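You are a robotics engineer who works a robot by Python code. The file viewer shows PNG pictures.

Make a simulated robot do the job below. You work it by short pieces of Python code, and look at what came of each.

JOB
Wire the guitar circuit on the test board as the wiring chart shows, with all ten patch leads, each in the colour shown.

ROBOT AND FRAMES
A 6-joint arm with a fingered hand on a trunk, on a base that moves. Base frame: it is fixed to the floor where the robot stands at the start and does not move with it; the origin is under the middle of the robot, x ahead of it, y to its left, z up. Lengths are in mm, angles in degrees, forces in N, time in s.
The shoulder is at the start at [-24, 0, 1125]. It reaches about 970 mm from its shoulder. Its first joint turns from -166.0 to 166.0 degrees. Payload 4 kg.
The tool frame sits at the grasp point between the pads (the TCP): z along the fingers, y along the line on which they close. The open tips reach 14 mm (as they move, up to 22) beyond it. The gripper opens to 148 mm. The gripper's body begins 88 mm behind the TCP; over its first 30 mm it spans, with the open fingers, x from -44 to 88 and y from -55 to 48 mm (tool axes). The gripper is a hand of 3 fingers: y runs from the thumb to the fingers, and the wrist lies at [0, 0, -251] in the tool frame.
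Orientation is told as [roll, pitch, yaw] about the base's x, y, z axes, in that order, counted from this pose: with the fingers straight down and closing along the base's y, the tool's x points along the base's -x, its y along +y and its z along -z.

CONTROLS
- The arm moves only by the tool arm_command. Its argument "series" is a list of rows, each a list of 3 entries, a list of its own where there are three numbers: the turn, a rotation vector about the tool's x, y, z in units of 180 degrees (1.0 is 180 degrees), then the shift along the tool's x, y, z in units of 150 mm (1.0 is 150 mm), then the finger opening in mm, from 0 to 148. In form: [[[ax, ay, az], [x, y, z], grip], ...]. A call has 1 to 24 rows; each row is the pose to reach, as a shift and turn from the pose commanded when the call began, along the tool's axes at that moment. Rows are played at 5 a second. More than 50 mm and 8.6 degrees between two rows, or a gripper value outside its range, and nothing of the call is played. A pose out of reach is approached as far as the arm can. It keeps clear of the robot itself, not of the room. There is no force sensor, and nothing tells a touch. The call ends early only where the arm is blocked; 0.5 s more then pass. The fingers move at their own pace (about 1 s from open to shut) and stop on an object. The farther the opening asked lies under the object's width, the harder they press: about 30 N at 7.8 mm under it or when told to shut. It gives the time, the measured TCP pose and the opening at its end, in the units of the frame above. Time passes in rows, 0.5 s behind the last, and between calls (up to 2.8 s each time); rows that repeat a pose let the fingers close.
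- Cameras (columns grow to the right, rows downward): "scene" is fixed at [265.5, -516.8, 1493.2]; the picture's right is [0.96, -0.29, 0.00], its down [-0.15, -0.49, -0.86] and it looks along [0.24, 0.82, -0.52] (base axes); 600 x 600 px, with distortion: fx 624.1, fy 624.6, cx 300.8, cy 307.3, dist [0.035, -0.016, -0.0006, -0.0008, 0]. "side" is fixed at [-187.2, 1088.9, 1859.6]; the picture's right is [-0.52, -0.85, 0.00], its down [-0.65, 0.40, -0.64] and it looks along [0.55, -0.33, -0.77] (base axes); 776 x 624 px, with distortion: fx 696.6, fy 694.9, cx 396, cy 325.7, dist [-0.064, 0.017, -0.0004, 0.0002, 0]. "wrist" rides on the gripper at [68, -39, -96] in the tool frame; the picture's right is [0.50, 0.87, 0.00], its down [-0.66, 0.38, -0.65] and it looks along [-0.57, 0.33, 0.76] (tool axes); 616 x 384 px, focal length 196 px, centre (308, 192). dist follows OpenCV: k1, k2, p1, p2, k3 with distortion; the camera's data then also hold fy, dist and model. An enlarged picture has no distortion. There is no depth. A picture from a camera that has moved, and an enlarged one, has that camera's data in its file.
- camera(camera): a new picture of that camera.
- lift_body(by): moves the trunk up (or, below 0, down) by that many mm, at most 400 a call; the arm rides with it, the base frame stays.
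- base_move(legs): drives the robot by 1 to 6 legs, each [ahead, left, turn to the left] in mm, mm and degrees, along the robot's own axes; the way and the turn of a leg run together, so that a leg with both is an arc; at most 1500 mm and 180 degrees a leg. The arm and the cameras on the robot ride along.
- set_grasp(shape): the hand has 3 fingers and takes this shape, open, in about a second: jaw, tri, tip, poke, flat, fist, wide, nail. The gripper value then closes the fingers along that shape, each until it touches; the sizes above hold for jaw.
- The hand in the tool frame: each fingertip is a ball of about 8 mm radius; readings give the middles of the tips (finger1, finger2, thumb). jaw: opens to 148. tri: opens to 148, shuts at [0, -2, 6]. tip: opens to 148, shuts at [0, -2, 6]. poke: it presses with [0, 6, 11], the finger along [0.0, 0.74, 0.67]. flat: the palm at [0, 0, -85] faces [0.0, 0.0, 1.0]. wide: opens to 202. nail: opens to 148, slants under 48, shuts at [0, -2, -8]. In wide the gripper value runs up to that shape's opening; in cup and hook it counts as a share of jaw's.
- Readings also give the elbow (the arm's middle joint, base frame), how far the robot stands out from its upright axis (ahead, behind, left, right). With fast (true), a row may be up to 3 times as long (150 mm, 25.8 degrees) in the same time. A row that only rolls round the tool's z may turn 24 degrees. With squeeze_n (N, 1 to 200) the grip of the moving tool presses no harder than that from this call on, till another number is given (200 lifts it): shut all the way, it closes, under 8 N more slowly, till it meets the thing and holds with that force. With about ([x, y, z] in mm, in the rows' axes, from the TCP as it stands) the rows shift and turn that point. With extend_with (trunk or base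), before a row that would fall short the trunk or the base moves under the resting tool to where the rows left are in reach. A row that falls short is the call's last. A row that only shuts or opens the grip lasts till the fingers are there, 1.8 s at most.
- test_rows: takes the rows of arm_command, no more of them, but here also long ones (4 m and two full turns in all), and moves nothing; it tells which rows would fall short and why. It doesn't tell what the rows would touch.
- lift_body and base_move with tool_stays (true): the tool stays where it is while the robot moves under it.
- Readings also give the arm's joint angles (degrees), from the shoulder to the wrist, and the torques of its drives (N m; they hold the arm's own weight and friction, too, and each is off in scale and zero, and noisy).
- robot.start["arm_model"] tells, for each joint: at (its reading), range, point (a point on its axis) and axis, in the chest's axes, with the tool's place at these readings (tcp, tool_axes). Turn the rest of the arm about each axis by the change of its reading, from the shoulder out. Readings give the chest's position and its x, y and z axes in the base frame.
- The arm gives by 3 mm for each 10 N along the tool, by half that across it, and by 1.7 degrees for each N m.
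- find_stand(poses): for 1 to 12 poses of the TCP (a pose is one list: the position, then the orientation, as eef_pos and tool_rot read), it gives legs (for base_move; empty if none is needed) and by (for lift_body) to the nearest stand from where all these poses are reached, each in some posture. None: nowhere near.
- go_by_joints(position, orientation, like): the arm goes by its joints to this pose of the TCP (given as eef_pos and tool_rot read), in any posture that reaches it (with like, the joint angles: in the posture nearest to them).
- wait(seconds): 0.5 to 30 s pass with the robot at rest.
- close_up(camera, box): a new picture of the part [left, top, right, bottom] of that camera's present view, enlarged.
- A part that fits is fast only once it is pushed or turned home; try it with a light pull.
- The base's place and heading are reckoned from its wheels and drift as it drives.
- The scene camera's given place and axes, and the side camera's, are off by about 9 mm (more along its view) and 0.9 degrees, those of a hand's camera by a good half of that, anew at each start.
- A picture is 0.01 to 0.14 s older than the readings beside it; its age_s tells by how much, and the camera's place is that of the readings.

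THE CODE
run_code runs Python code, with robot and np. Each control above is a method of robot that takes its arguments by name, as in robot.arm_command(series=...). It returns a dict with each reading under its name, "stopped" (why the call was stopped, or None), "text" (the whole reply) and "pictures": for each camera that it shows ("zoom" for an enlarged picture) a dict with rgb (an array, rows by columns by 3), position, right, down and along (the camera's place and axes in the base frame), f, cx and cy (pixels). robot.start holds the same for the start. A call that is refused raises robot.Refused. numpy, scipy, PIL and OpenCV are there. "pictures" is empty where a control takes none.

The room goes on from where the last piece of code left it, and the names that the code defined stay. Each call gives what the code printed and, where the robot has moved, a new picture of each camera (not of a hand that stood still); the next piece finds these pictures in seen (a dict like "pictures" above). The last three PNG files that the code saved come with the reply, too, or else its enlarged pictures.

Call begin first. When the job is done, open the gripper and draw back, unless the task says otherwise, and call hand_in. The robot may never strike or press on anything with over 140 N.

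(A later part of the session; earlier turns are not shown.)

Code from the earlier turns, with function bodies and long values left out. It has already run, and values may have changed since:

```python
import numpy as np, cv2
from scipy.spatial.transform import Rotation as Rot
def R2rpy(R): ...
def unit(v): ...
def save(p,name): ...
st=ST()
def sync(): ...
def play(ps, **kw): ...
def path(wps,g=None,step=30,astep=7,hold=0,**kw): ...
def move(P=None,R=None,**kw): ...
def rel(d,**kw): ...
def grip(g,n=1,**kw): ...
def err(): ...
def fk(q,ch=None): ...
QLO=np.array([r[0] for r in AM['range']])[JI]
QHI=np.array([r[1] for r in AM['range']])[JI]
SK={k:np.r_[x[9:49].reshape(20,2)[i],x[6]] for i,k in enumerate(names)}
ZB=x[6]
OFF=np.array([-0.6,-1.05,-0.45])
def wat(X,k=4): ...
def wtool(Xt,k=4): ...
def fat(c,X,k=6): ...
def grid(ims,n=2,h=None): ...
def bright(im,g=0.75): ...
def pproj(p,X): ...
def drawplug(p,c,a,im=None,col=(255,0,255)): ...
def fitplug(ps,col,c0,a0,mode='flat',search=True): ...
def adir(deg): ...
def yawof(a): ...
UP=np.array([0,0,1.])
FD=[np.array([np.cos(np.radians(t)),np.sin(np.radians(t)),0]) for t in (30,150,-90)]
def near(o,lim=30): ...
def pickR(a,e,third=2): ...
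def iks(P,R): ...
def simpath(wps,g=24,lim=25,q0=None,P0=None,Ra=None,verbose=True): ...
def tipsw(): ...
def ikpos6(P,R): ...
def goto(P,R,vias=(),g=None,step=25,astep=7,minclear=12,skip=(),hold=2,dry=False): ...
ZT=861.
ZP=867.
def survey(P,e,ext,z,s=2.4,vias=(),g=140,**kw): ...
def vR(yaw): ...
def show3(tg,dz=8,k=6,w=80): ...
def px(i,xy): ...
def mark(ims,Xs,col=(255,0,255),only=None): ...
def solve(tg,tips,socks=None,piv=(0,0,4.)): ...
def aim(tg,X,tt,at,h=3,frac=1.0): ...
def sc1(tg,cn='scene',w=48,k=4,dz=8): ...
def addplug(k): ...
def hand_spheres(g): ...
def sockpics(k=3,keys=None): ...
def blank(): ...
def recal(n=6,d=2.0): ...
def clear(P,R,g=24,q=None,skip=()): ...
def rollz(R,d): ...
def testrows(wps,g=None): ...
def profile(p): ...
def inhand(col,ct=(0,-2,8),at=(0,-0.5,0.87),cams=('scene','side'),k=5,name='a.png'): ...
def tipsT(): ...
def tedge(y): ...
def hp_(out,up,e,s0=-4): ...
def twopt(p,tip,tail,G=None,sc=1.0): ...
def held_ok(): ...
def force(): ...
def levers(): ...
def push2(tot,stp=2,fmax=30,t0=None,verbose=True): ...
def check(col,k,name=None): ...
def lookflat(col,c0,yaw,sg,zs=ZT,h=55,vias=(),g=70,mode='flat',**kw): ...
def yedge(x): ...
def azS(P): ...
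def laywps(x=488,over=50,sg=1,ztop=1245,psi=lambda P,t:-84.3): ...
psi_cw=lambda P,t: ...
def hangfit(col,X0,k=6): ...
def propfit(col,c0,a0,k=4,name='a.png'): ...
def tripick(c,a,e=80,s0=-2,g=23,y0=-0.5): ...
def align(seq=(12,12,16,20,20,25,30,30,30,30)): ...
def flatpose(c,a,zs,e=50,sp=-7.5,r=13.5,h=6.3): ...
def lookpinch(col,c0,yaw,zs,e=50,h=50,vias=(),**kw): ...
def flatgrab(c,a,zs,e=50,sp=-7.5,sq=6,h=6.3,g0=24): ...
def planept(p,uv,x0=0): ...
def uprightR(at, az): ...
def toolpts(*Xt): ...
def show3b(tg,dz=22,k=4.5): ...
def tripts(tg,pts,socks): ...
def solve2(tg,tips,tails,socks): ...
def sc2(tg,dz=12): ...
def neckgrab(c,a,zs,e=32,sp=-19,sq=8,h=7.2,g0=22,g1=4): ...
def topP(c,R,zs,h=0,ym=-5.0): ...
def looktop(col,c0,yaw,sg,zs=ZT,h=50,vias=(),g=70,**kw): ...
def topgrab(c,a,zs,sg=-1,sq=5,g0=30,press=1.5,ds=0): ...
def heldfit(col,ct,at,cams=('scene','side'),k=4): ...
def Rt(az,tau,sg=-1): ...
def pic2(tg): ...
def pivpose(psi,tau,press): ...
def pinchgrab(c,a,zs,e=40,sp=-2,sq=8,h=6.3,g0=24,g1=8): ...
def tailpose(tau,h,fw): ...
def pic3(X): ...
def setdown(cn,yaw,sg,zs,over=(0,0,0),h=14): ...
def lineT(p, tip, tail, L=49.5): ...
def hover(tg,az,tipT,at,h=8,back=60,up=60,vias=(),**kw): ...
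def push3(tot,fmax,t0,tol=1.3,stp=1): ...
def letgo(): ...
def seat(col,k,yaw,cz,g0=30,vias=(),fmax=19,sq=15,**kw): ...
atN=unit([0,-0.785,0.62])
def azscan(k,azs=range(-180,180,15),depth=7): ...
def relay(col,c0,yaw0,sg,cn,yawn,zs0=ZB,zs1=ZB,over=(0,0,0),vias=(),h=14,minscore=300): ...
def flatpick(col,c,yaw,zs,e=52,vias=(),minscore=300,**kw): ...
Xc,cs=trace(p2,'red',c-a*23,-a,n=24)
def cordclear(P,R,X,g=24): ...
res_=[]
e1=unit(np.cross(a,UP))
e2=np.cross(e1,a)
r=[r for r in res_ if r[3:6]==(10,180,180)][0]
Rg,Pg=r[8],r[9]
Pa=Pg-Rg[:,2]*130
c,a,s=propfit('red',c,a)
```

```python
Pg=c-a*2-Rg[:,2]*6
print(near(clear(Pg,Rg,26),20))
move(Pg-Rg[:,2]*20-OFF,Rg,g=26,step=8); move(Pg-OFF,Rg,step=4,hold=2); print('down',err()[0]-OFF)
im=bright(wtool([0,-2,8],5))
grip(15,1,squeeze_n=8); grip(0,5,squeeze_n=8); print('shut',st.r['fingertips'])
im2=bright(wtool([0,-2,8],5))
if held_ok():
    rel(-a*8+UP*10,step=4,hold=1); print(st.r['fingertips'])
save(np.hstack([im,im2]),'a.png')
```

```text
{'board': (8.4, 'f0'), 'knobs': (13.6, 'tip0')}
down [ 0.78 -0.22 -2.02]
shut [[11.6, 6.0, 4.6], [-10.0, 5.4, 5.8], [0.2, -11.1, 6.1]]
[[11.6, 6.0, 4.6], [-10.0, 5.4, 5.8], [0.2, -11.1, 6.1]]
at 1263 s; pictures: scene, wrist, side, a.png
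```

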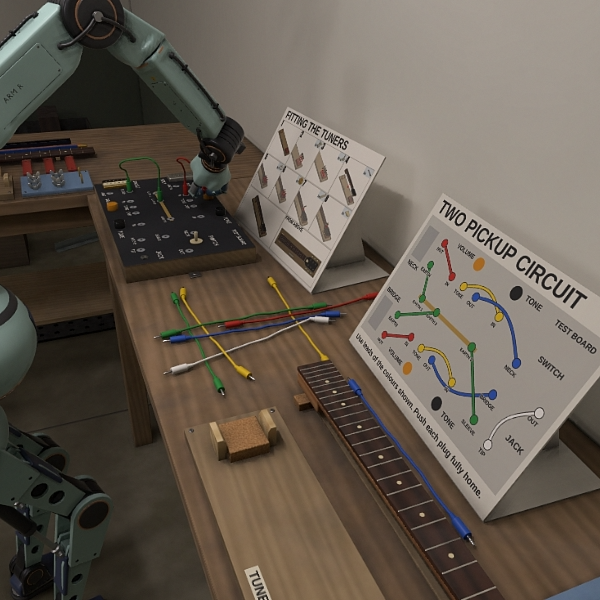

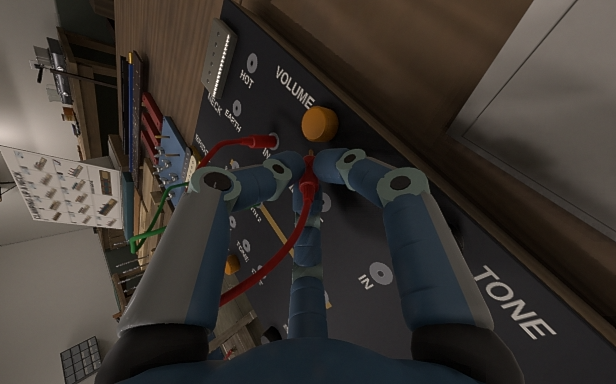

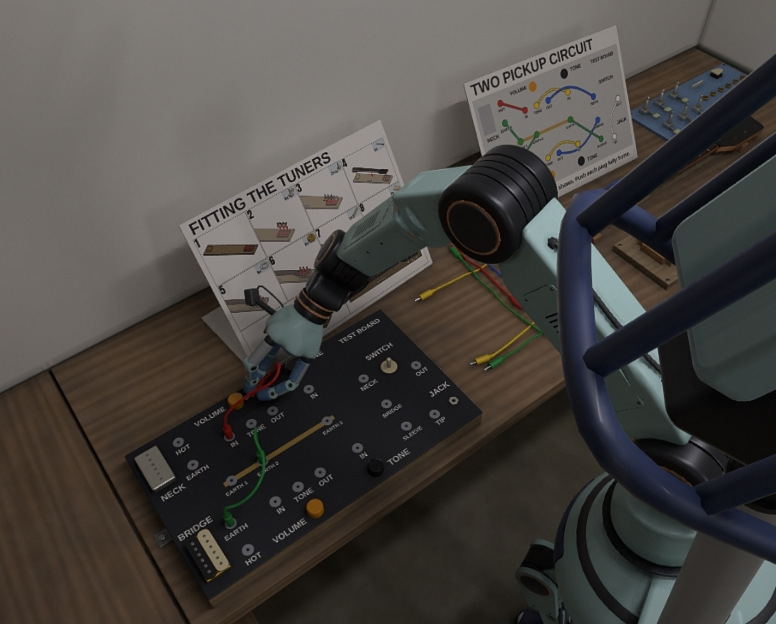

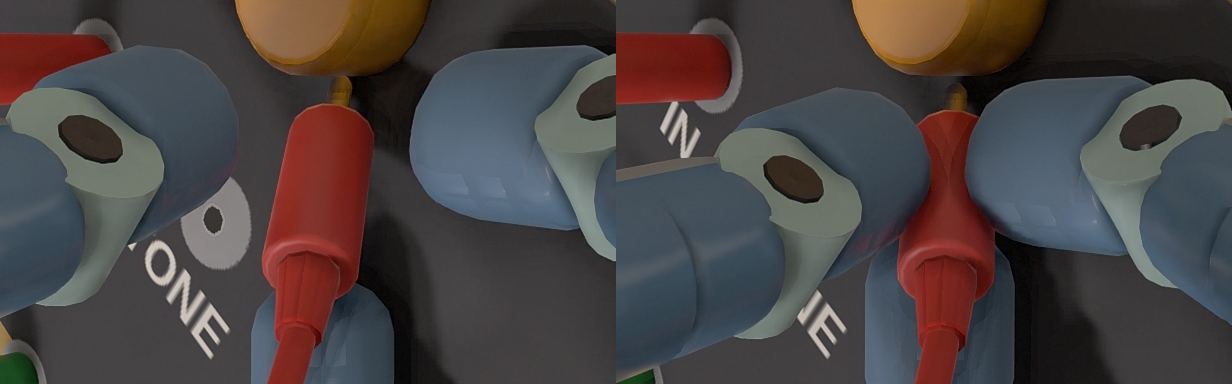

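```python
assert align((12,16,20,25,30,30))
tg=SK['nHOT']
wps=[(np.array([478,960,950.]),st.Rc),(np.array([500,975,955.]),vR(186)),(np.array([515,1030,955.]),vR(215)),(np.array([495,1085,955.]),vR(245)),(tg+[0,0,52],vR(255))]
ok,q,w,qs=simpath(wps,10); assert ok
path(wps,step=8,astep=4,hold=2); print(st.r['fingertips']); recal(4)
move(tg+[0,0,42]-OFF,step=4,hold=2)
ims=show3(tg,dz=12); save(np.hstack(mark(ims,[tg]+toolpts(np.array([0.5,0,33.])))),'a.png')
```

```text
aligned [[9.7, 6.5, 4.9], [-7.4, 6.4, 4.6], [0.5, -8.8, 4.9]] 8.2
  ok end q [-17.32  60.64   0.    32.73  -2.29  79.38  62.12] {'knobs': (23.4, 'tip0')}
[[10.2, 6.8, 4.9], [-7.4, 6.4, 4.6], [-0.5, -9.2, 5.4]]
recal [-0.4   0.53 -0.81] [0.47 0.47 0.75] [-0.48  0.13 -0.3 ] [0. 0. 0.]
at 1287 s; pictures: scene, wrist, side, a.png
```

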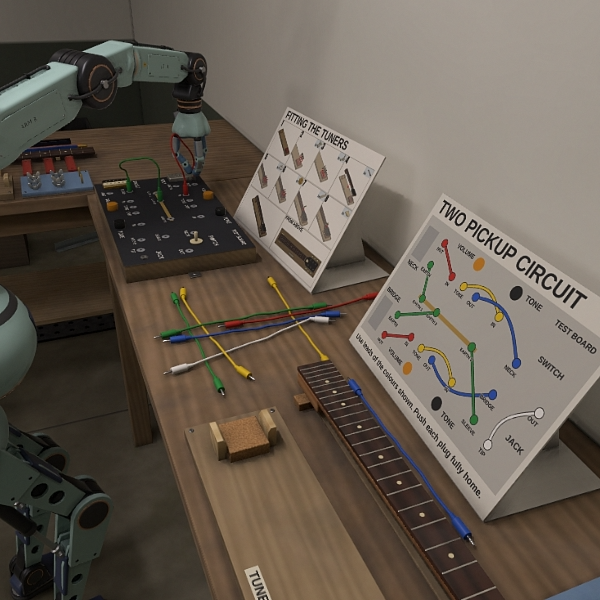

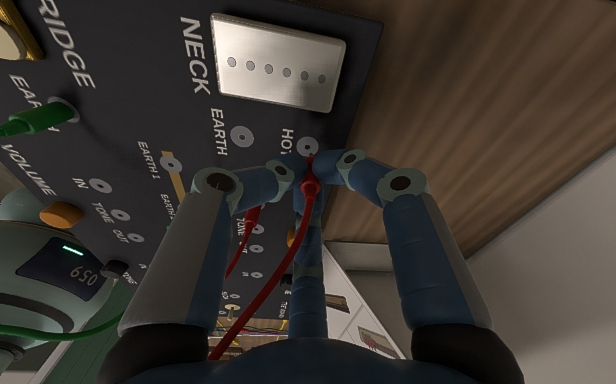

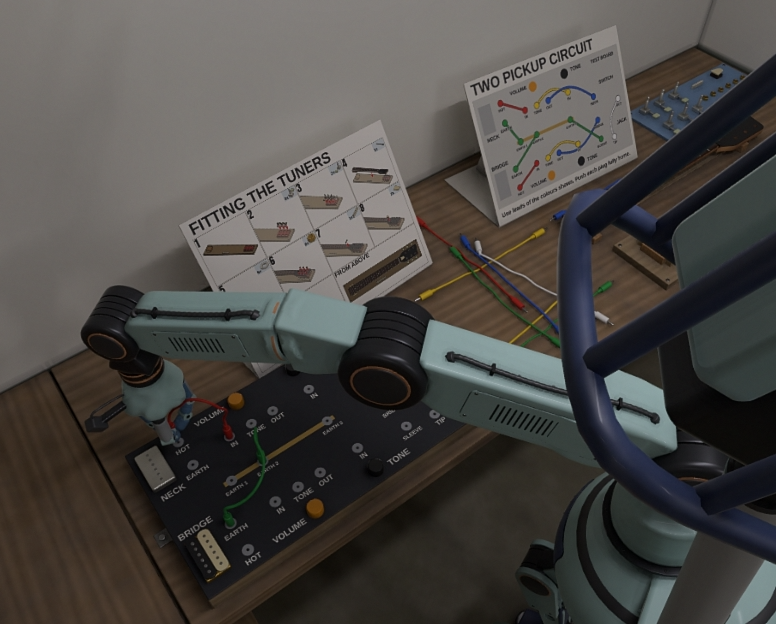

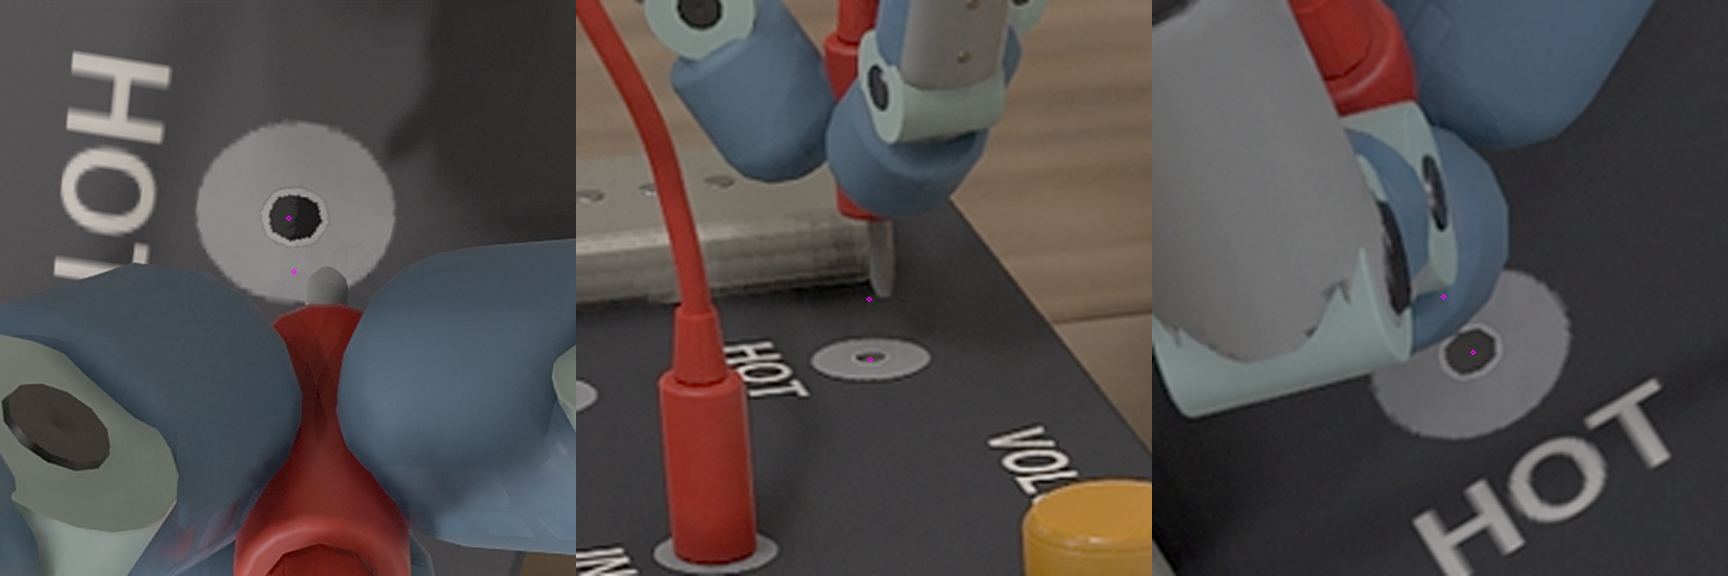

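```python
p,uv=px(1,(870,360)); print(uv,pproj(p,tg))
X,tt,at=solve(tg,[(327,278),(883,296),None],[(295,217),(870,358),None])
aim(tg,X,tt,at,2.5)
ims=show3(tg,dz=8); save(np.hstack(mark(ims,[tg]+toolpts(tt))),'a.png')
```

```text
[302.67 323.67] [302.82 325.79]
tip-tg [2.65 0.15 9.37] res [0.1 0.1] tip tool [ 1.08  2.14 32.86] ang [-4.2  2.1] world axis [ 0.08  0.01 -1.  ]
at 1289 s; pictures: scene, wrist, side, a.png
```

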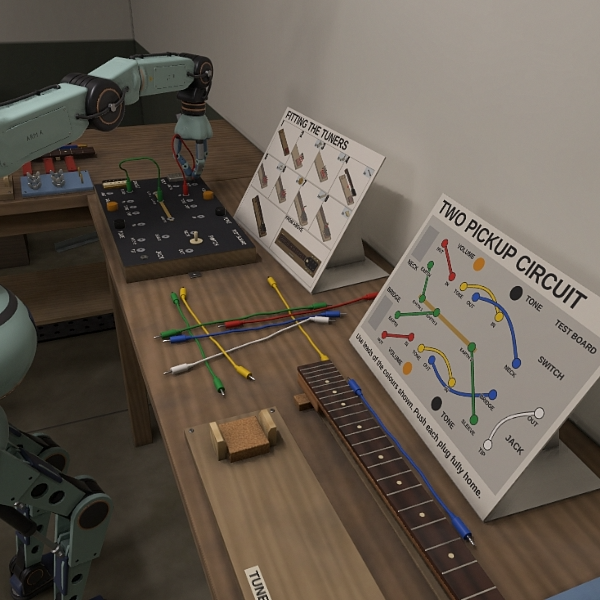

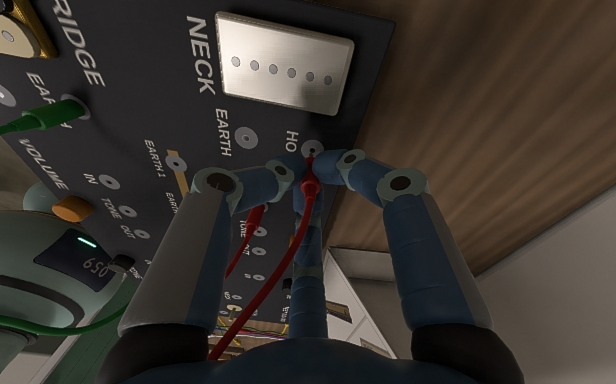

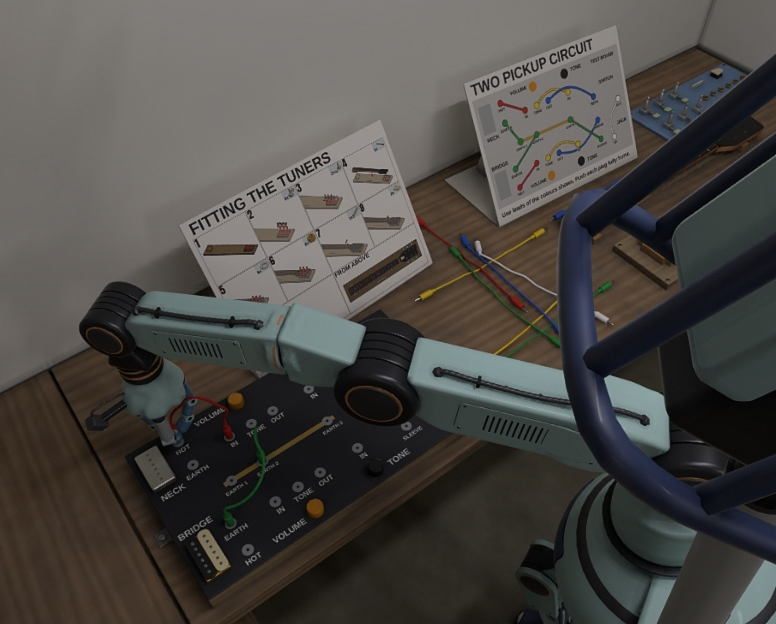

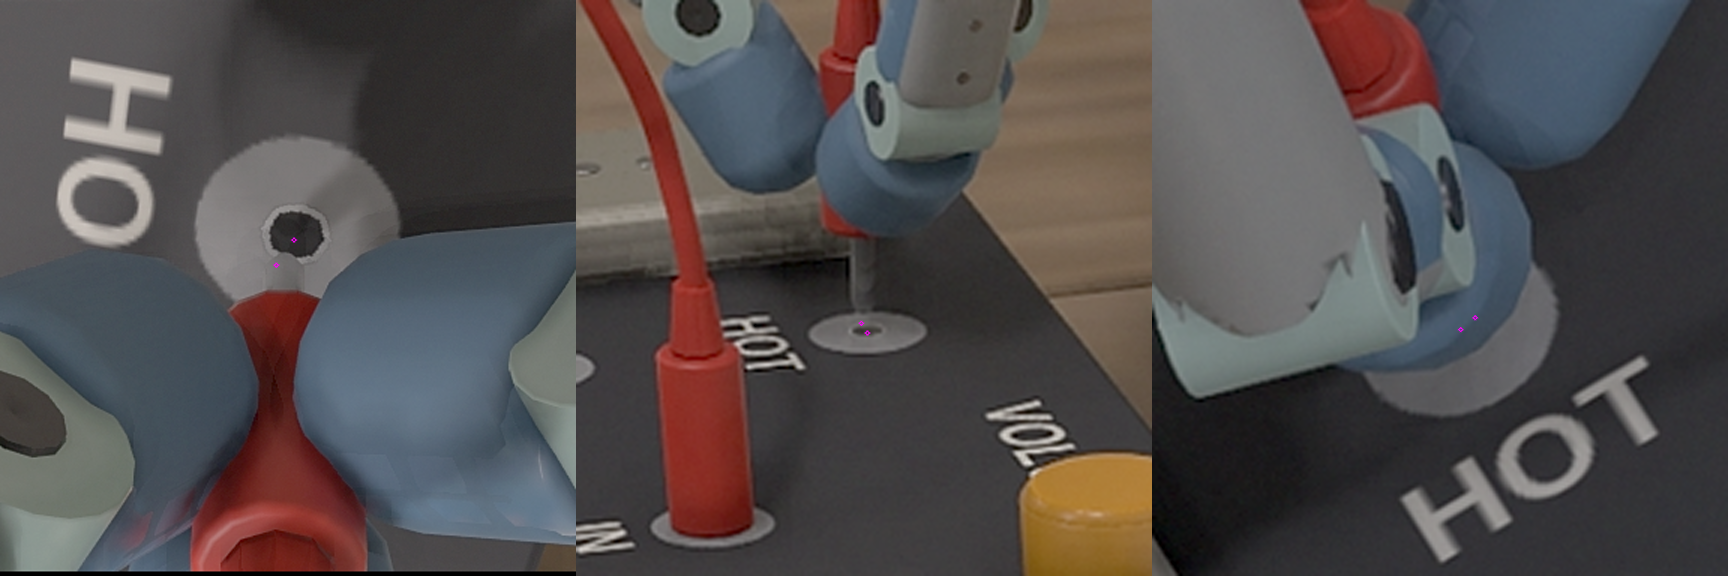

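```python
X,tt,at=solve(tg,[(286,264),(863,311),None],[(296,233),(867,330),None])
aim(tg,X,tt,at,2.0,frac=0)
t0=force(); log=push2(8,2,10,t0)
ims=[sc1(tg,dz=12,w=48,k=3)]
if log[-1][1]<10:
    log=push2(16,2,24,t0); ims.append(sc1(tg,dz=12,w=48,k=3))
save(np.hstack(ims),'a.png')
```

```text
tip-tg [-0.46 -1.16  3.41] res [0.09 0.09] tip tool [ 1.56  2.47 31.55] ang [-5.1  3.2] world axis [ 0.03  0.02 -1.  ]
-2 z 934.0 [-0.1 -2.4  1.1] F [-0.  1.] r [12.1  9.8  9.2] y [ 5.7  6.4 -9.2] z [5.3 4.6 5.4]
-4 z 931.5 [-0.9 -1.8  0.6] F [ 1. -0.] r [12.1  9.8  9.2] y [ 5.7  6.4 -9.2] z [5.3 4.6 5.4]
-6 z 928.3 [ 0.2 -1.9 -0.6] F [2. 2.] r [12.1  9.8  9.2] y [ 5.7  6.4 -9.2] z [5.3 4.6 5.4]
-8 z 928.4 [-1.2 -1.2  1.5] F [2. 5.] r [12.1  9.8  9.2] y [ 5.7  6.4 -9.2] z [5.3 4.6 5.4]
-2 z 926.5 [-2.  -1.2  1.6] F [3. 4.] r [12.1  9.8  9.2] y [ 5.7  6.4 -9.2] z [5.3 4.6 5.4]
-4 z 925.2 [-1.3 -1.9  2.3] F [5. 7.] r [11.4  9.8  9.2] y [ 5.9  6.4 -9.2] z [4.2 4.6 5.4]
-6 z 922.4 [-1.5 -2.1  1.5] F [7. 7.] r [11.4  9.8  9.2] y [ 5.9  6.4 -9.2] z [4.2 4.6 5.4]
-8 z 923.2 [-1.2 -1.9  4.3] F [ 9. 12.] r [11.4  9.8  9.2] y [ 5.9  6.4 -9.2] z [4.2 4.6 5.4]
-10 z 922.7 [-1.2 -1.8  5.8] F [11. 15.] r [11.4  9.8  9.2] y [ 5.9  6.4 -9.2] z [4.2 4.6 5.4]
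-12 z 918.3 [-1.5 -0.8  3.4] F [ 9. 11.] r [11.4  9.8  9.2] y [ 5.9  6.4 -9.2] z [4.2 4.6 5.4]
-14 z 919.0 [-2.4 -0.2  6.1] F [10. 14.] r [11.4  9.8  9.2] y [ 5.9  6.4 -9.2] z [4.2 4.6 5.4]
-16 z 918.9 [-2.5 -0.1  8. ] F [13. 15.] r [11.4  9.8  9.2] y [ 5.9  6.4 -9.2] z [4.2 4.6 5.4]
at 1303 s; pictures: scene, wrist, side, a.png
```

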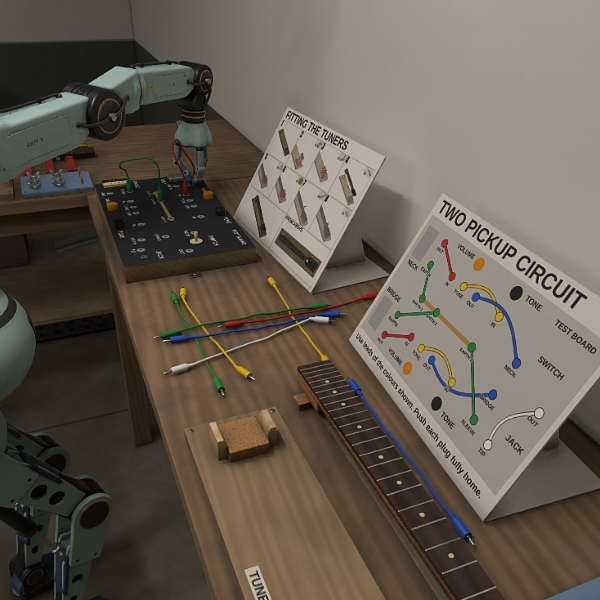

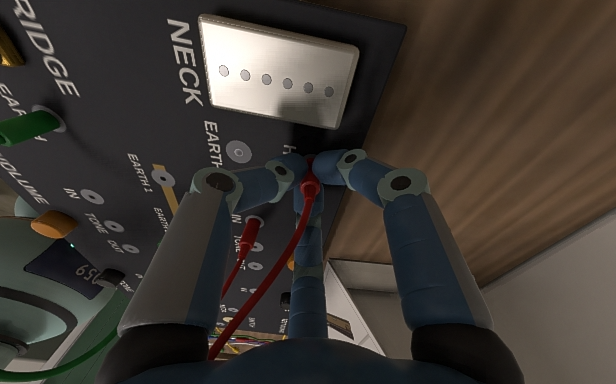

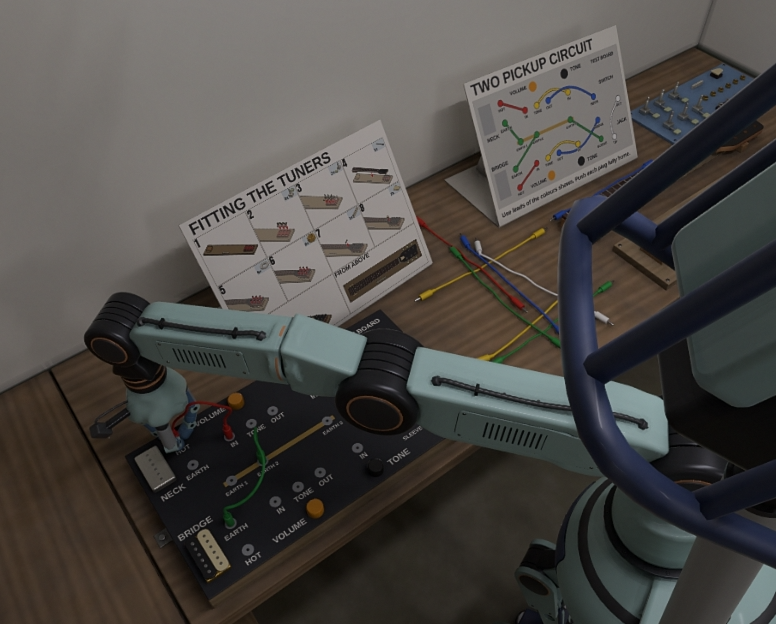

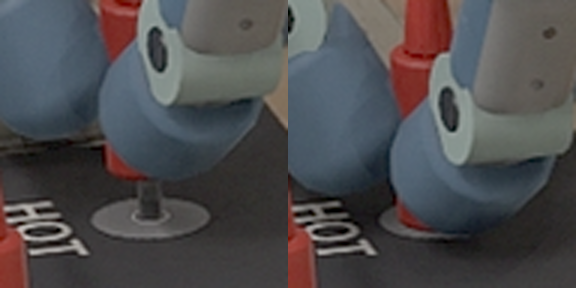

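```python
rel([0,0,6],step=2,hold=1); grip(30,4); print(st.r['fingertips'])
rel([0,0,30],step=8,hold=1)
seat('red','nHOT',255,14.0)
addplug('nHOT')
```

```text
[[19.5, 11.7, 6.4], [-19.9, 11.2, 6.3], [0.4, -24.2, 6.5]]
clear {'pickups': (16.1, 'tip0')}
  IK trouble at [ 469.84 1101.75  985.56] [-17.43  72.44   0.     2.    -2.35  98.37  61.47] 1.2
  BAD end q [-17.43  72.44   0.     2.    -2.35  98.37  61.47] {}
Traceback (most recent call last):
  File "code182", line 4, in <module>
    seat('red','nHOT',255,14.0)
    ~~~~^^^^^^^^^^^^^^^^^^^^^^^
  File "code156", line 4, in seat
    goto(Pn+UP*45,R,g=g0,vias=vias,hold=1,**kw); move(Pn,step=8,hold=2); t0=force(); print('err',(err()[0]-OFF).round(1))
    ~~~~^^^^^^^^^^^^^^^^^^^^^^^^^^^^^^^^^^^^^^^
RuntimeError: path not ok {}
at 1308 s; pictures: scene, wrist, side
```

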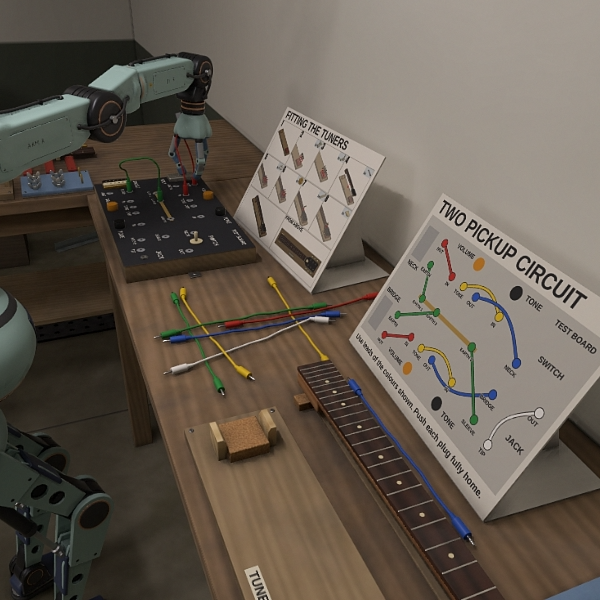

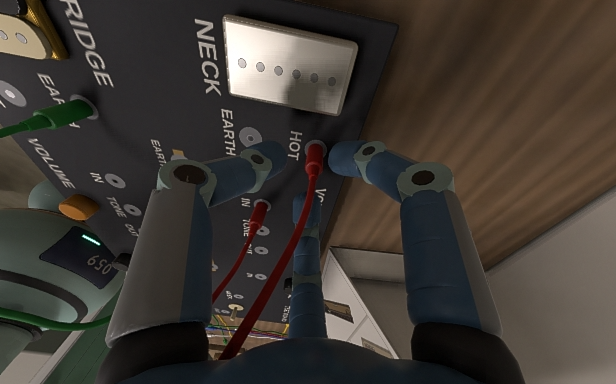

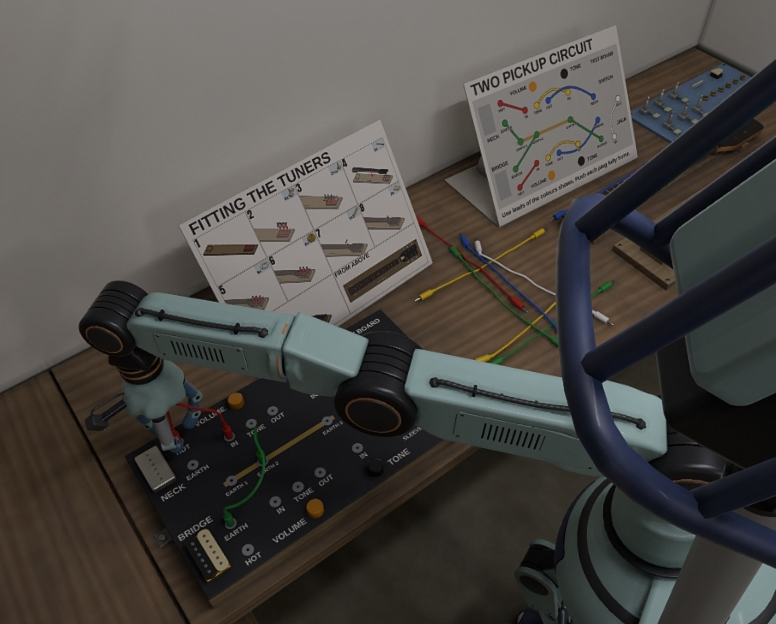

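```python
def seat(col,k,yaw,cz,g0=30,vias=(),fmax=19,sq=15,up=45,out=45,**kw):
    tg=SK[k]; R=vR(yaw); sh=tg[2]+cz+13; Pn=np.r_[tg[:2],sh+6.5+5.5]-OFF
    print('clear',near(clear(np.r_[tg[:2],ZB+26+11],R,g0),20))
    goto(Pn+UP*up,R,g=g0,vias=vias,hold=1,**kw); move(Pn,step=8,hold=2); t0=force(); print('err',(err()[0]-OFF).round(1))
    im0=bright(wtool([0,0,14],5),0.65)
    grip(16,1,squeeze_n=sq); grip(0,5,squeeze_n=sq); print('shut',st.r['fingertips'])
    L=levers(); z0=st.Pc[2]; zh=ZB+26+12
    for i in range(16):
        rel([0,0,-2],step=1,hold=1); F=((force()-t0)/L).mean(); print('%.1f:%.0f'%(st.P[2]-zh,F),end=' ')
        if (F>fmax and st.P[2]-zh<2.5) or F>fmax+8 or st.P[2]-zh<-5: break
    print(st.r['fingertips']); im1=sc1(tg,dz=16,w=64,k=3)
    rel([0,0,min(F,25)*0.3],step=2,hold=1); grip(34,4); print('open',st.r['fingertips'],(err()[0]-OFF).round(1))
    assert np.linalg.norm(tipsT()[:,:2],axis=1).min()>19
    rel([0,0,out],step=10,hold=1)
    ims=check(col,k); save(np.hstack([cv2.resize(im0,(481,300)),cv2.resize(im1,(300,300))]+ims),'a.png')
seat('red','nHOT',255,14.0,up=10,out=32)
addplug('nHOT')
```

```text
clear {'pickups': (16.1, 'tip0')}
  IK trouble at [ 469.84 1101.75  950.56] [-17.31  75.23   0.     2.    -2.32  96.24  61.47] 4.2
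  BAD end q [-17.31  75.23   0.     2.    -2.32  96.24  61.47] {'pickups': (23.6, 'tip0')}
Traceback (most recent call last):
  File "code183", line 17, in <module>
    seat('red','nHOT',255,14.0,up=10,out=32)
    ~~~~^^^^^^^^^^^^^^^^^^^^^^^^^^^^^^^^^^^^
  File "code183", line 5, in seat
    goto(Pn+UP*up,R,g=g0,vias=vias,hold=1,**kw); move(Pn,step=8,hold=2); t0=force(); print('err',(err()[0]-OFF).round(1))
    ~~~~^^^^^^^^^^^^^^^^^^^^^^^^^^^^^^^^^^^^^^^
RuntimeError: path not ok {}
at 1308 s; pictures: none, as the robot has not moved
```

```python
print(st.P,st.Pc,st.q,R2rpy(st.R),R2rpy(st.Rc),st.r['chest position'],st.r['chest axes'],err())
print(fk(st.q)[0])
print(ikpos6(st.P,st.R), ikpos6(st.P,vR(255)))
ims=check('red','nHOT'); save(np.hstack(ims),'a.png')
```

```text
[ 466.49 1099.7   938.7 ] [ 470.24 1103.02  947.36] [-16.4  71.9   0.   11.    0.6  92.9  61.2] [  -4.    -1.5 -105.1] [  -4.23   -2.14 -105.2 ] [ -45.61  572.77 1125.9 ] [[ 0.86  0.49 -0.14]
 [-0.49  0.87  0.  ]
 [ 0.12  0.07  0.99]] (array([-3.75, -3.32, -8.66]), array([ 0.56, -0.39,  0.11]))
[ 466.13 1100.29  938.94]
[-16.35  69.59   0.    15.85   0.58  90.33  60.93] [-17.36  60.25   0.    35.04  -2.37  77.26  62.25]
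nHOT centre [ 0.4  -0.1  13.31] axis [-0.01  0.03 -1.  ] score 173
at 1308 s; pictures: a.png
```

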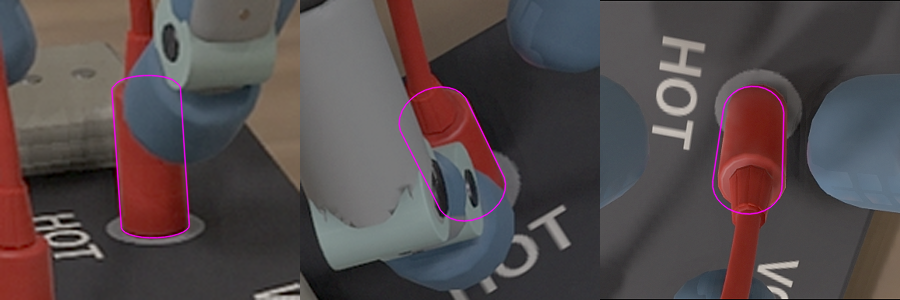

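```python
sync(); move(np.r_[tg[:2],940.]-OFF,vR(255),step=4,astep=2,hold=2); print(st.q,err()); recal(4)
seat('red','nHOT',255,14.0,up=6,out=25)
addplug('nHOT'); print(st.q,err())
```

```text
[-17.3  62.1   0.   31.5  -2.4  79.3  62.1] (array([ 0.66, -0.45,  1.15]), array([-0.29,  0.08,  0.1 ]))
recal [0.68 0.57 1.72] [0.45 0.61 0.42] [-0.29  0.08  0.1 ] [0. 0. 0.]
clear {'pickups': (16.1, 'tip0')}
  ok end q [-17.39  61.46   0.    31.77  -2.32  79.45  62.19] {'pickups': (20.4, 'tip0')}
err [-0.   0.3 -0.2]
shut [[8.2, 4.3, 5.5], [-6.9, 3.9, 5.9], [0.4, -8.0, 5.9]]
0.5:1 -0.3:6 -0.6:10 -2.3:14 -2.6:15 -2.6:19 -2.9:22 [[7.9, 4.0, 4.7], [-7.6, 3.1, 5.8], [0.4, -8.0, 5.9]]
open [[22.1, 13.4, 5.8], [-22.1, 13.6, 5.8], [0.5, -25.5, 6.1]] [-1.   0.7  0. ]
nHOT centre [ 0.13  0.1  13.48] axis [-0.  0. -1.] score 250
[-17.4  60.4   0.   32.4  -2.2  79.6  62. ] (array([-0.84,  0.05, -0.41]), array([ 0.29, -0.08,  0.  ]))
at 1324 s; pictures: scene, wrist, side, a.png
```

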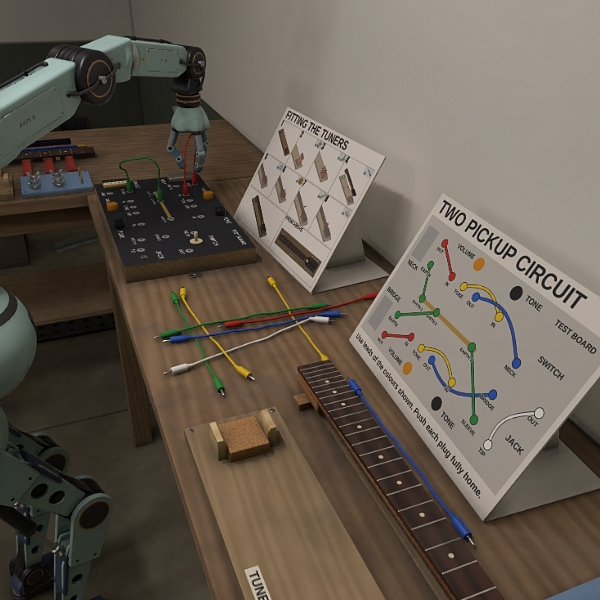

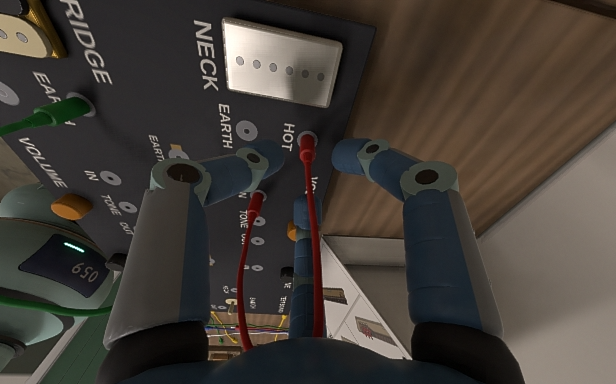

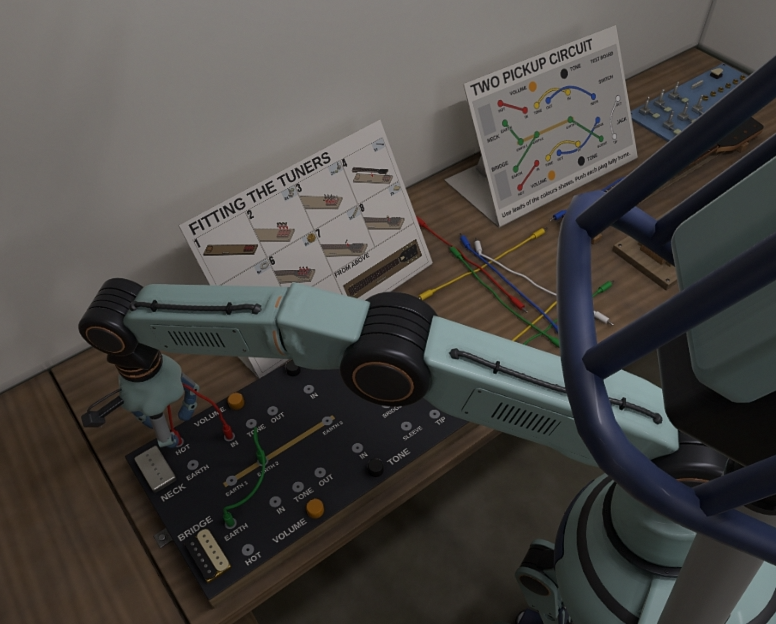

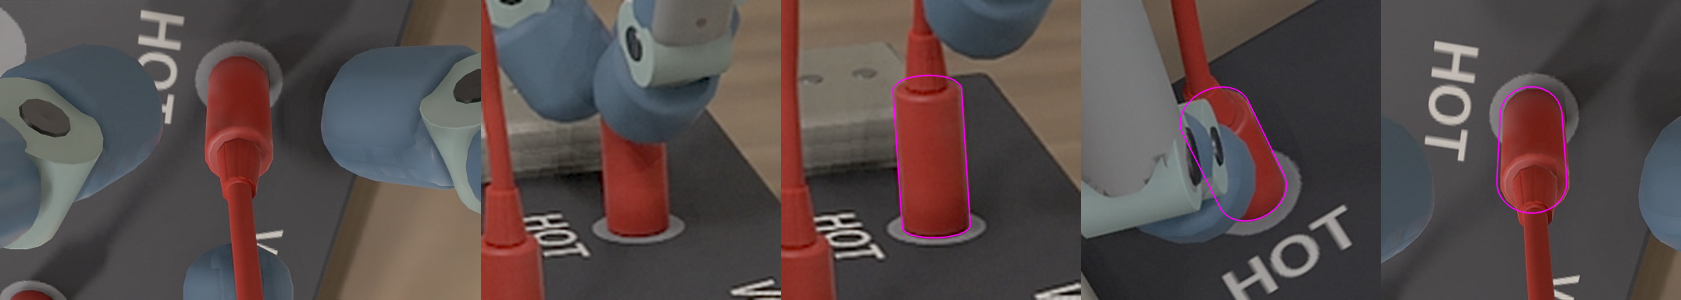

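```python
ax=np.cross(UP,adir(-134))
def tiltR(R,az,deg): return Rot.from_rotvec(np.cross(UP,adir(az))*np.radians(deg)).as_matrix()@R
wps=[(tg+[0,0,90],tiltR(vR(255),-134,4)),(tg+[0,-3,130],tiltR(vR(255),-134,10)),(tg+[-10,-15,175],tiltR(vR(255),-134,18))]
ok,q,w,qs=simpath(wps,50); assert ok
path(wps,g=50,step=12,astep=4,hold=1)
p1=fat('scene',np.array([400,1050,950.]),4); p2=fat('side',np.array([400,1050,950.]),3)
goto([430,850,1100],vR(180),g=50)
T=survey([425,410,1060],[0,15,-30],(270,760,170,660),ZP,vias=[[430,650,1100]],s=2.0)
save(grid([bright(p1),bright(p2)],2,500),'b.png'); save(T[1],'a.png')
```

```text
ok end q [-17.68  33.22   0.    67.28  -3.12  54.21  63.11] {}
  ok end q [ -0.99  16.22   0.    89.18  -0.13  66.91 120.56] {}
  ok end q [ 54.56  25.05   0.    88.41   7.56  77.24 -88.27] {}
at 1337 s; pictures: scene, wrist, side, b.png, a.png
```

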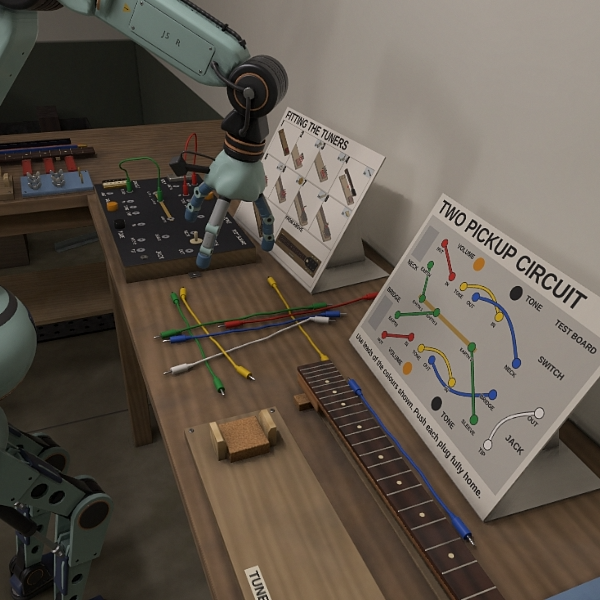

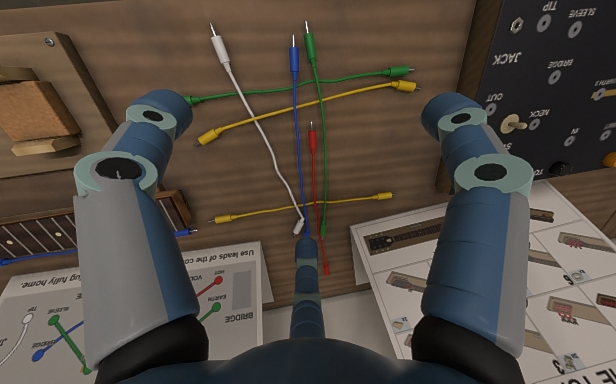

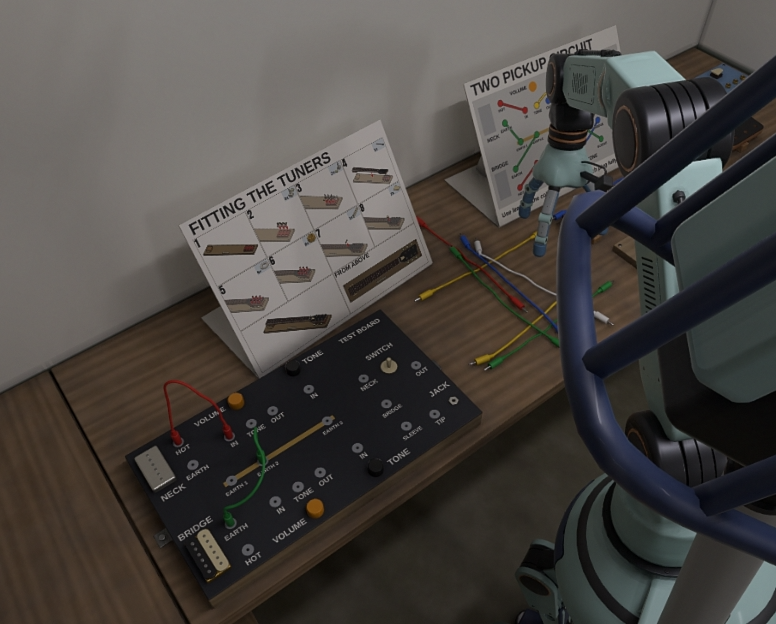

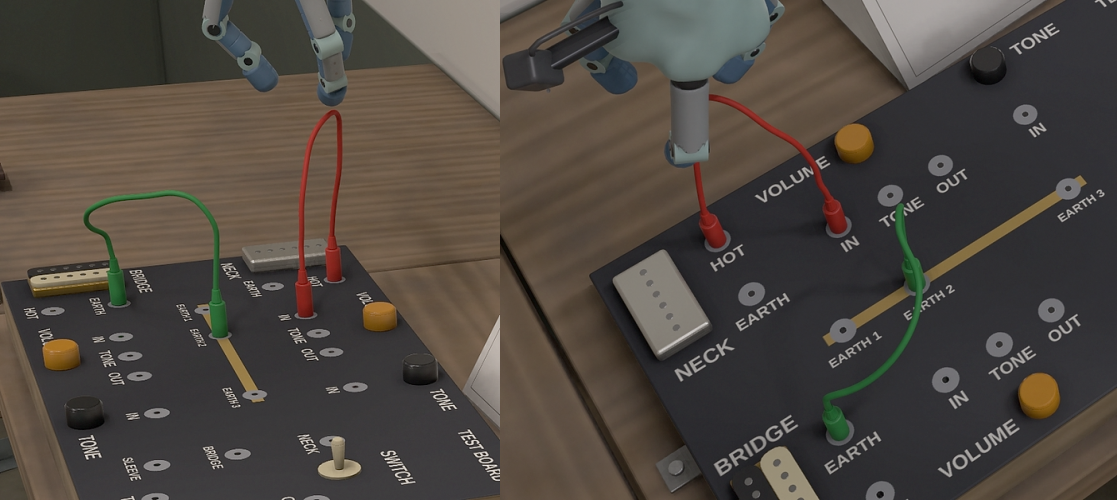

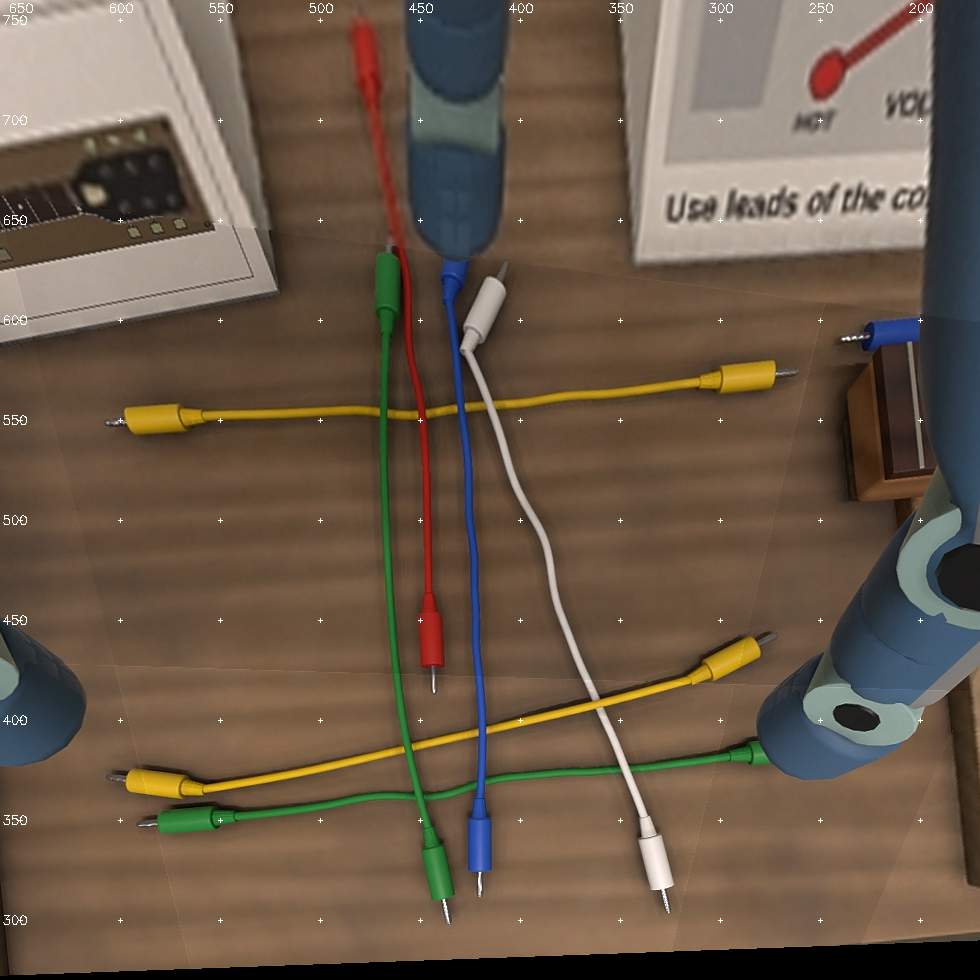

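```python
for k in ('TIP','sOUT','SLEEVE','sBRIDGE'):
    print(k); azscan(k,range(60,260,20),5)
c0=np.array([736,477,ZP]); P,R=flatpose(c0,adir(8),ZT,52)
print('RX far',near(clear(P,R,24),60),[q.round() for q in iks(P,R)])
print(near(clear(P-R[:,2]*30+UP*30,R,60),60))
for nm,cc,yw in (('G2far',(618,466),0),('G2near',(325,441),190),('RXnear',(441,443),182),('YN+',(368,582),85),('YF+',(551,583),92),('B1near',(339,420),180)):
    P,R=flatpose(np.r_[cc,ZP],adir(yw),ZT,52); print(nm,near(clear(P,R,24),40),[q.round() for q in iks(P,R)])
print(QLO,QHI)
```

```text
TIP
60 [[-8, 98, -18, 84, 168], [-8, 98, 162, -84, -12]] {'board': (8.4, 'f2')}
80 [[-15, 106, -29, 78, 164], [-15, 106, 151, -78, -16]] {'board': (8.4, 'f2')}
100 [[-21, 116, -42, 71, 163], [-21, 116, 138, -71, -17]] {'board': (8.4, 'f2')}
120 [[-26, 128, -56, 63, 165], [-26, 128, 124, -63, -15]] {'board': (8.4, 'f2')}
140 [[-30, 140, -76, 57, 171], [-30, 140, 104, -57, -9]] {'board': (8.7, 'f2')}
sOUT
60 [[0, 81, -24, 91, 159], [0, 81, 156, -91, -21]] {'switch': (-8.6, 'f2'), 'board': (8.4, 'f2')}
80 [[-6, 93, -35, 82, 155], [-6, 93, 145, -82, -25]] {'switch': (1.6, 'f2'), 'board': (8.4, 'f2')}
100 [[-10, 106, -47, 71, 153], [-10, 106, 133, -71, -27]] {'board': (8.4, 'f2'), 'switch': (13.7, 'f2')}
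120 [[-13, 119, -64, 61, 156], [-13, 119, 116, -61, -24]] {'board': (8.4, 'f2'), 'switch': (19.7, 'f0')}
140 [[-14, 133, -86, 53, 163], [-14, 133, 94, -53, -17]] {'board': (8.4, 'f2'), 'switch': (20.7, 'f0')}
160 [[-10, 145, 63, -51, -6]] {'board': (8.4, 'f2')}
240 [[41, 139, 102, 54, -168], [41, 139, -78, -54, 12]] {'board': (9.0, 'f2')}
SLEEVE
60 [[-11, 89, -16, 90, 169]] {'board': (8.4, 'f2')}
80 [[-18, 97, -27, 84, 164], [-18, 97, 153, -84, -16]] {'board': (8.4, 'f2')}
100 [[-24, 107, -38, 76, 161], [-24, 107, 142, -76, -19]] {'knobs': (7.8, 'f2'), 'board': (8.4, 'f2')}
120 [[-30, 119, -52, 67, 161], [-30, 119, 128, -67, -19]] {'knobs': (-2.1, 'f2'), 'board': (8.4, 'f2')}
140 [[-33, 132, -69, 60, 165], [-33, 132, 110, -60, -15]] {'board': (8.4, 'f2'), 'knobs': (15.6, 'f2')}
160 [[-34, 144, 87, -56, -7]] {'board': (8.9, 'f2')}
sBRIDGE
60 [[-9, 77, -18, 96, 165], [-9, 77, 162, -96, -15]] {'board': (8.4, 'f2')}
80 [[-15, 87, -29, 88, 159], [-15, 87, 151, -88, -21]] {'board': (8.4, 'f2')}
100 [[-20, 99, -40, 78, 155], [-20, 99, 140, -78, -25]] {'board': (8.4, 'f2')}
120 [[-24, 112, -54, 68, 155], [-24, 112, 126, -68, -25]] {'board': (8.4, 'f2')}
140 [[-27, 126, -73, 59, 160], [-27, 126, 107, -59, -21]] {'board': (8.4, 'f2'), 'knobs': (19.5, 'f2')}
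160 [[-26, 139, -98, 53, 168], [-26, 139, 82, -53, -12]] {'board': (8.4, 'f2')}
RX far {'table': (1.5, 'f0'), 'tchart': (18.3, 'f1'), 'cchart': (33.2, 'cam')} [array([  42.,   52.,    0.,   77., -116.,  -18.,  -76.]), array([ 42.,  52.,   0.,  77.,  64.,  18., 104.])]
{'tchart': (1.9, 'f1'), 'cchart': (38.3, 'cam'), 'table': (50.0, 'f0')}
G2far {'table': (1.5, 'f0'), 'tchart': (29.1, 'f1')} [array([  43.,   40.,    0.,  106.,  -53.,  -16., -135.]), array([ 43.,  40.,   0., 106., 127.,  16.,  45.])]
G2near {'table': (1.5, 'f0'), 'tedge': (31.9, 'f0')} [array([ 43.,  42.,   0., 101., -10.,  67., -17.])]
RXnear {'table': (1.5, 'f0')} [array([ 42.,  56.,   0.,  69.,  -5.,  86., -14.])]
YN+ {'table': (1.5, 'f0'), 'tedge': (18.1, 'f1')} [array([  53.,   34.,    0.,  123., -121.,  -51., -161.]), array([ 53.,  34.,   0., 123.,  59.,  51.,  19.])]
YF+ {'table': (1.5, 'f0'), 'tchart': (13.9, 'f0')} [array([  45.,   51.,    0.,   80., -134.,  -66., -136.]), array([45., 51.,  0., 80., 46., 66., 44.])]
B1near {'table': (1.5, 'f0')} [array([ 47.,  45.,   0.,  94.,  -6.,  72., -15.])]
[-164.  -84.    2. -164. -115. -172.] [164. 118. 147. 164. 115. 172.]
at 1337 s; pictures: none, as the robot has not moved
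```

```python
def flatgrab(c,a,zs,e=50,sp=-7.5,sq=6,h=6.3,g0=24):
    r0=8+g0/2; P0,R=flatpose(c,a,zs,e,sp,r0,h); P1,_=flatpose(c,a,zs,e,sp,13.5,h)
    P0[:2]=P1[:2]
    move(P0+UP*22-R[:,2]*8-OFF,R,g=g0,step=12,astep=4,hold=2); move(P0+UP*4-OFF,step=6); move(P0-OFF,step=2,hold=1)
    print('down',(err()[0]-OFF).round(1),'tips z',(tipsw()[:,2]-zs).round(1))
    rows=[]
    for g in (20,16,12):
        if g>g0-3: continue
        Pg,_=flatpose(c,a,zs,e,sp,8+g/2,h); Pg[:2]=P1[:2]; rows+=[(Pg-OFF,R,g)]*2
    play(rows,squeeze_n=sq); play([(P1-OFF,R,0)]*5,squeeze_n=sq)
    print('shut',st.r['fingertips'],(err()[0]-OFF).round(1),'tips z',(tipsw()[:,2]-zs).round(1))
def flatpick(col,c,yaw,zs,e=52,vias=(),minscore=300,g0=24,**kw):
    c0=np.array(c,float); c,a,s=lookpinch(col,c,yaw,zs,e=e,vias=vias,**kw); assert s>minscore and np.linalg.norm(c[:2]-c0[:2])<20
    recal(4); p=wat(c,4); c,a,s=fitplug([p],col,c,a,'flat',search=False); print('again',c,yawof(a))
    flatgrab(c,a,zs,e=e,sp=-8,sq=5.5,h=5.8,g0=g0); rel([0,0,20],step=4,hold=2); T=tipsT(); print('lifted',T.tolist())
    save(np.hstack([drawplug(p,c,a),bright(wtool([0,-2,8],5))]),'a.png')
    return abs(T[0,0]-T[1,0])>19.5
def pR(psi,pitch): return tiltR(pickR(adir(psi),52),psi,pitch)
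print(np.round(pR(110,90)-uprightR(unit(atN),110),2))
ok=flatpick('red',(441,443),182,ZT,g0=19); print(ok)
```

```text
[[ 0. -0.  0.]
 [ 0.  0. -0.]
 [-0.  0.  0.]]
  ok end q [ 41.87  53.53   0.    63.6   -4.55  93.92 -14.6 ] {}
plug [441.64 444.69 867.  ] yaw -176.1 score 383 {'table': (1.5, 'f0')} q [ 41.9  53.6   0.   64.   -4.4  93.3 -14.7]
recal [-0.8   0.74 -2.46] [0.83 0.86 0.86] [ 0.31 -0.21  0.  ] [0.   0.04 0.  ]
again [441.65 444.76 867.  ] -175.85821435057653
down [ 0.8 -0.6  1.6] tips z [ 9.8  9.1 23.6]
shut [[10.9, 4.2, 5.0], [-10.9, 3.7, 5.3], [0.1, -9.0, 3.4]] [ 0.9 -0.2  0.3] tips z [ 8.1  8.2 17.4]
lifted [[10.9, 4.2, 5.0], [-10.9, 3.7, 5.3], [0.2, -8.6, 2.7]]
True
at 1350 s; pictures: scene, wrist, side, a.png
```

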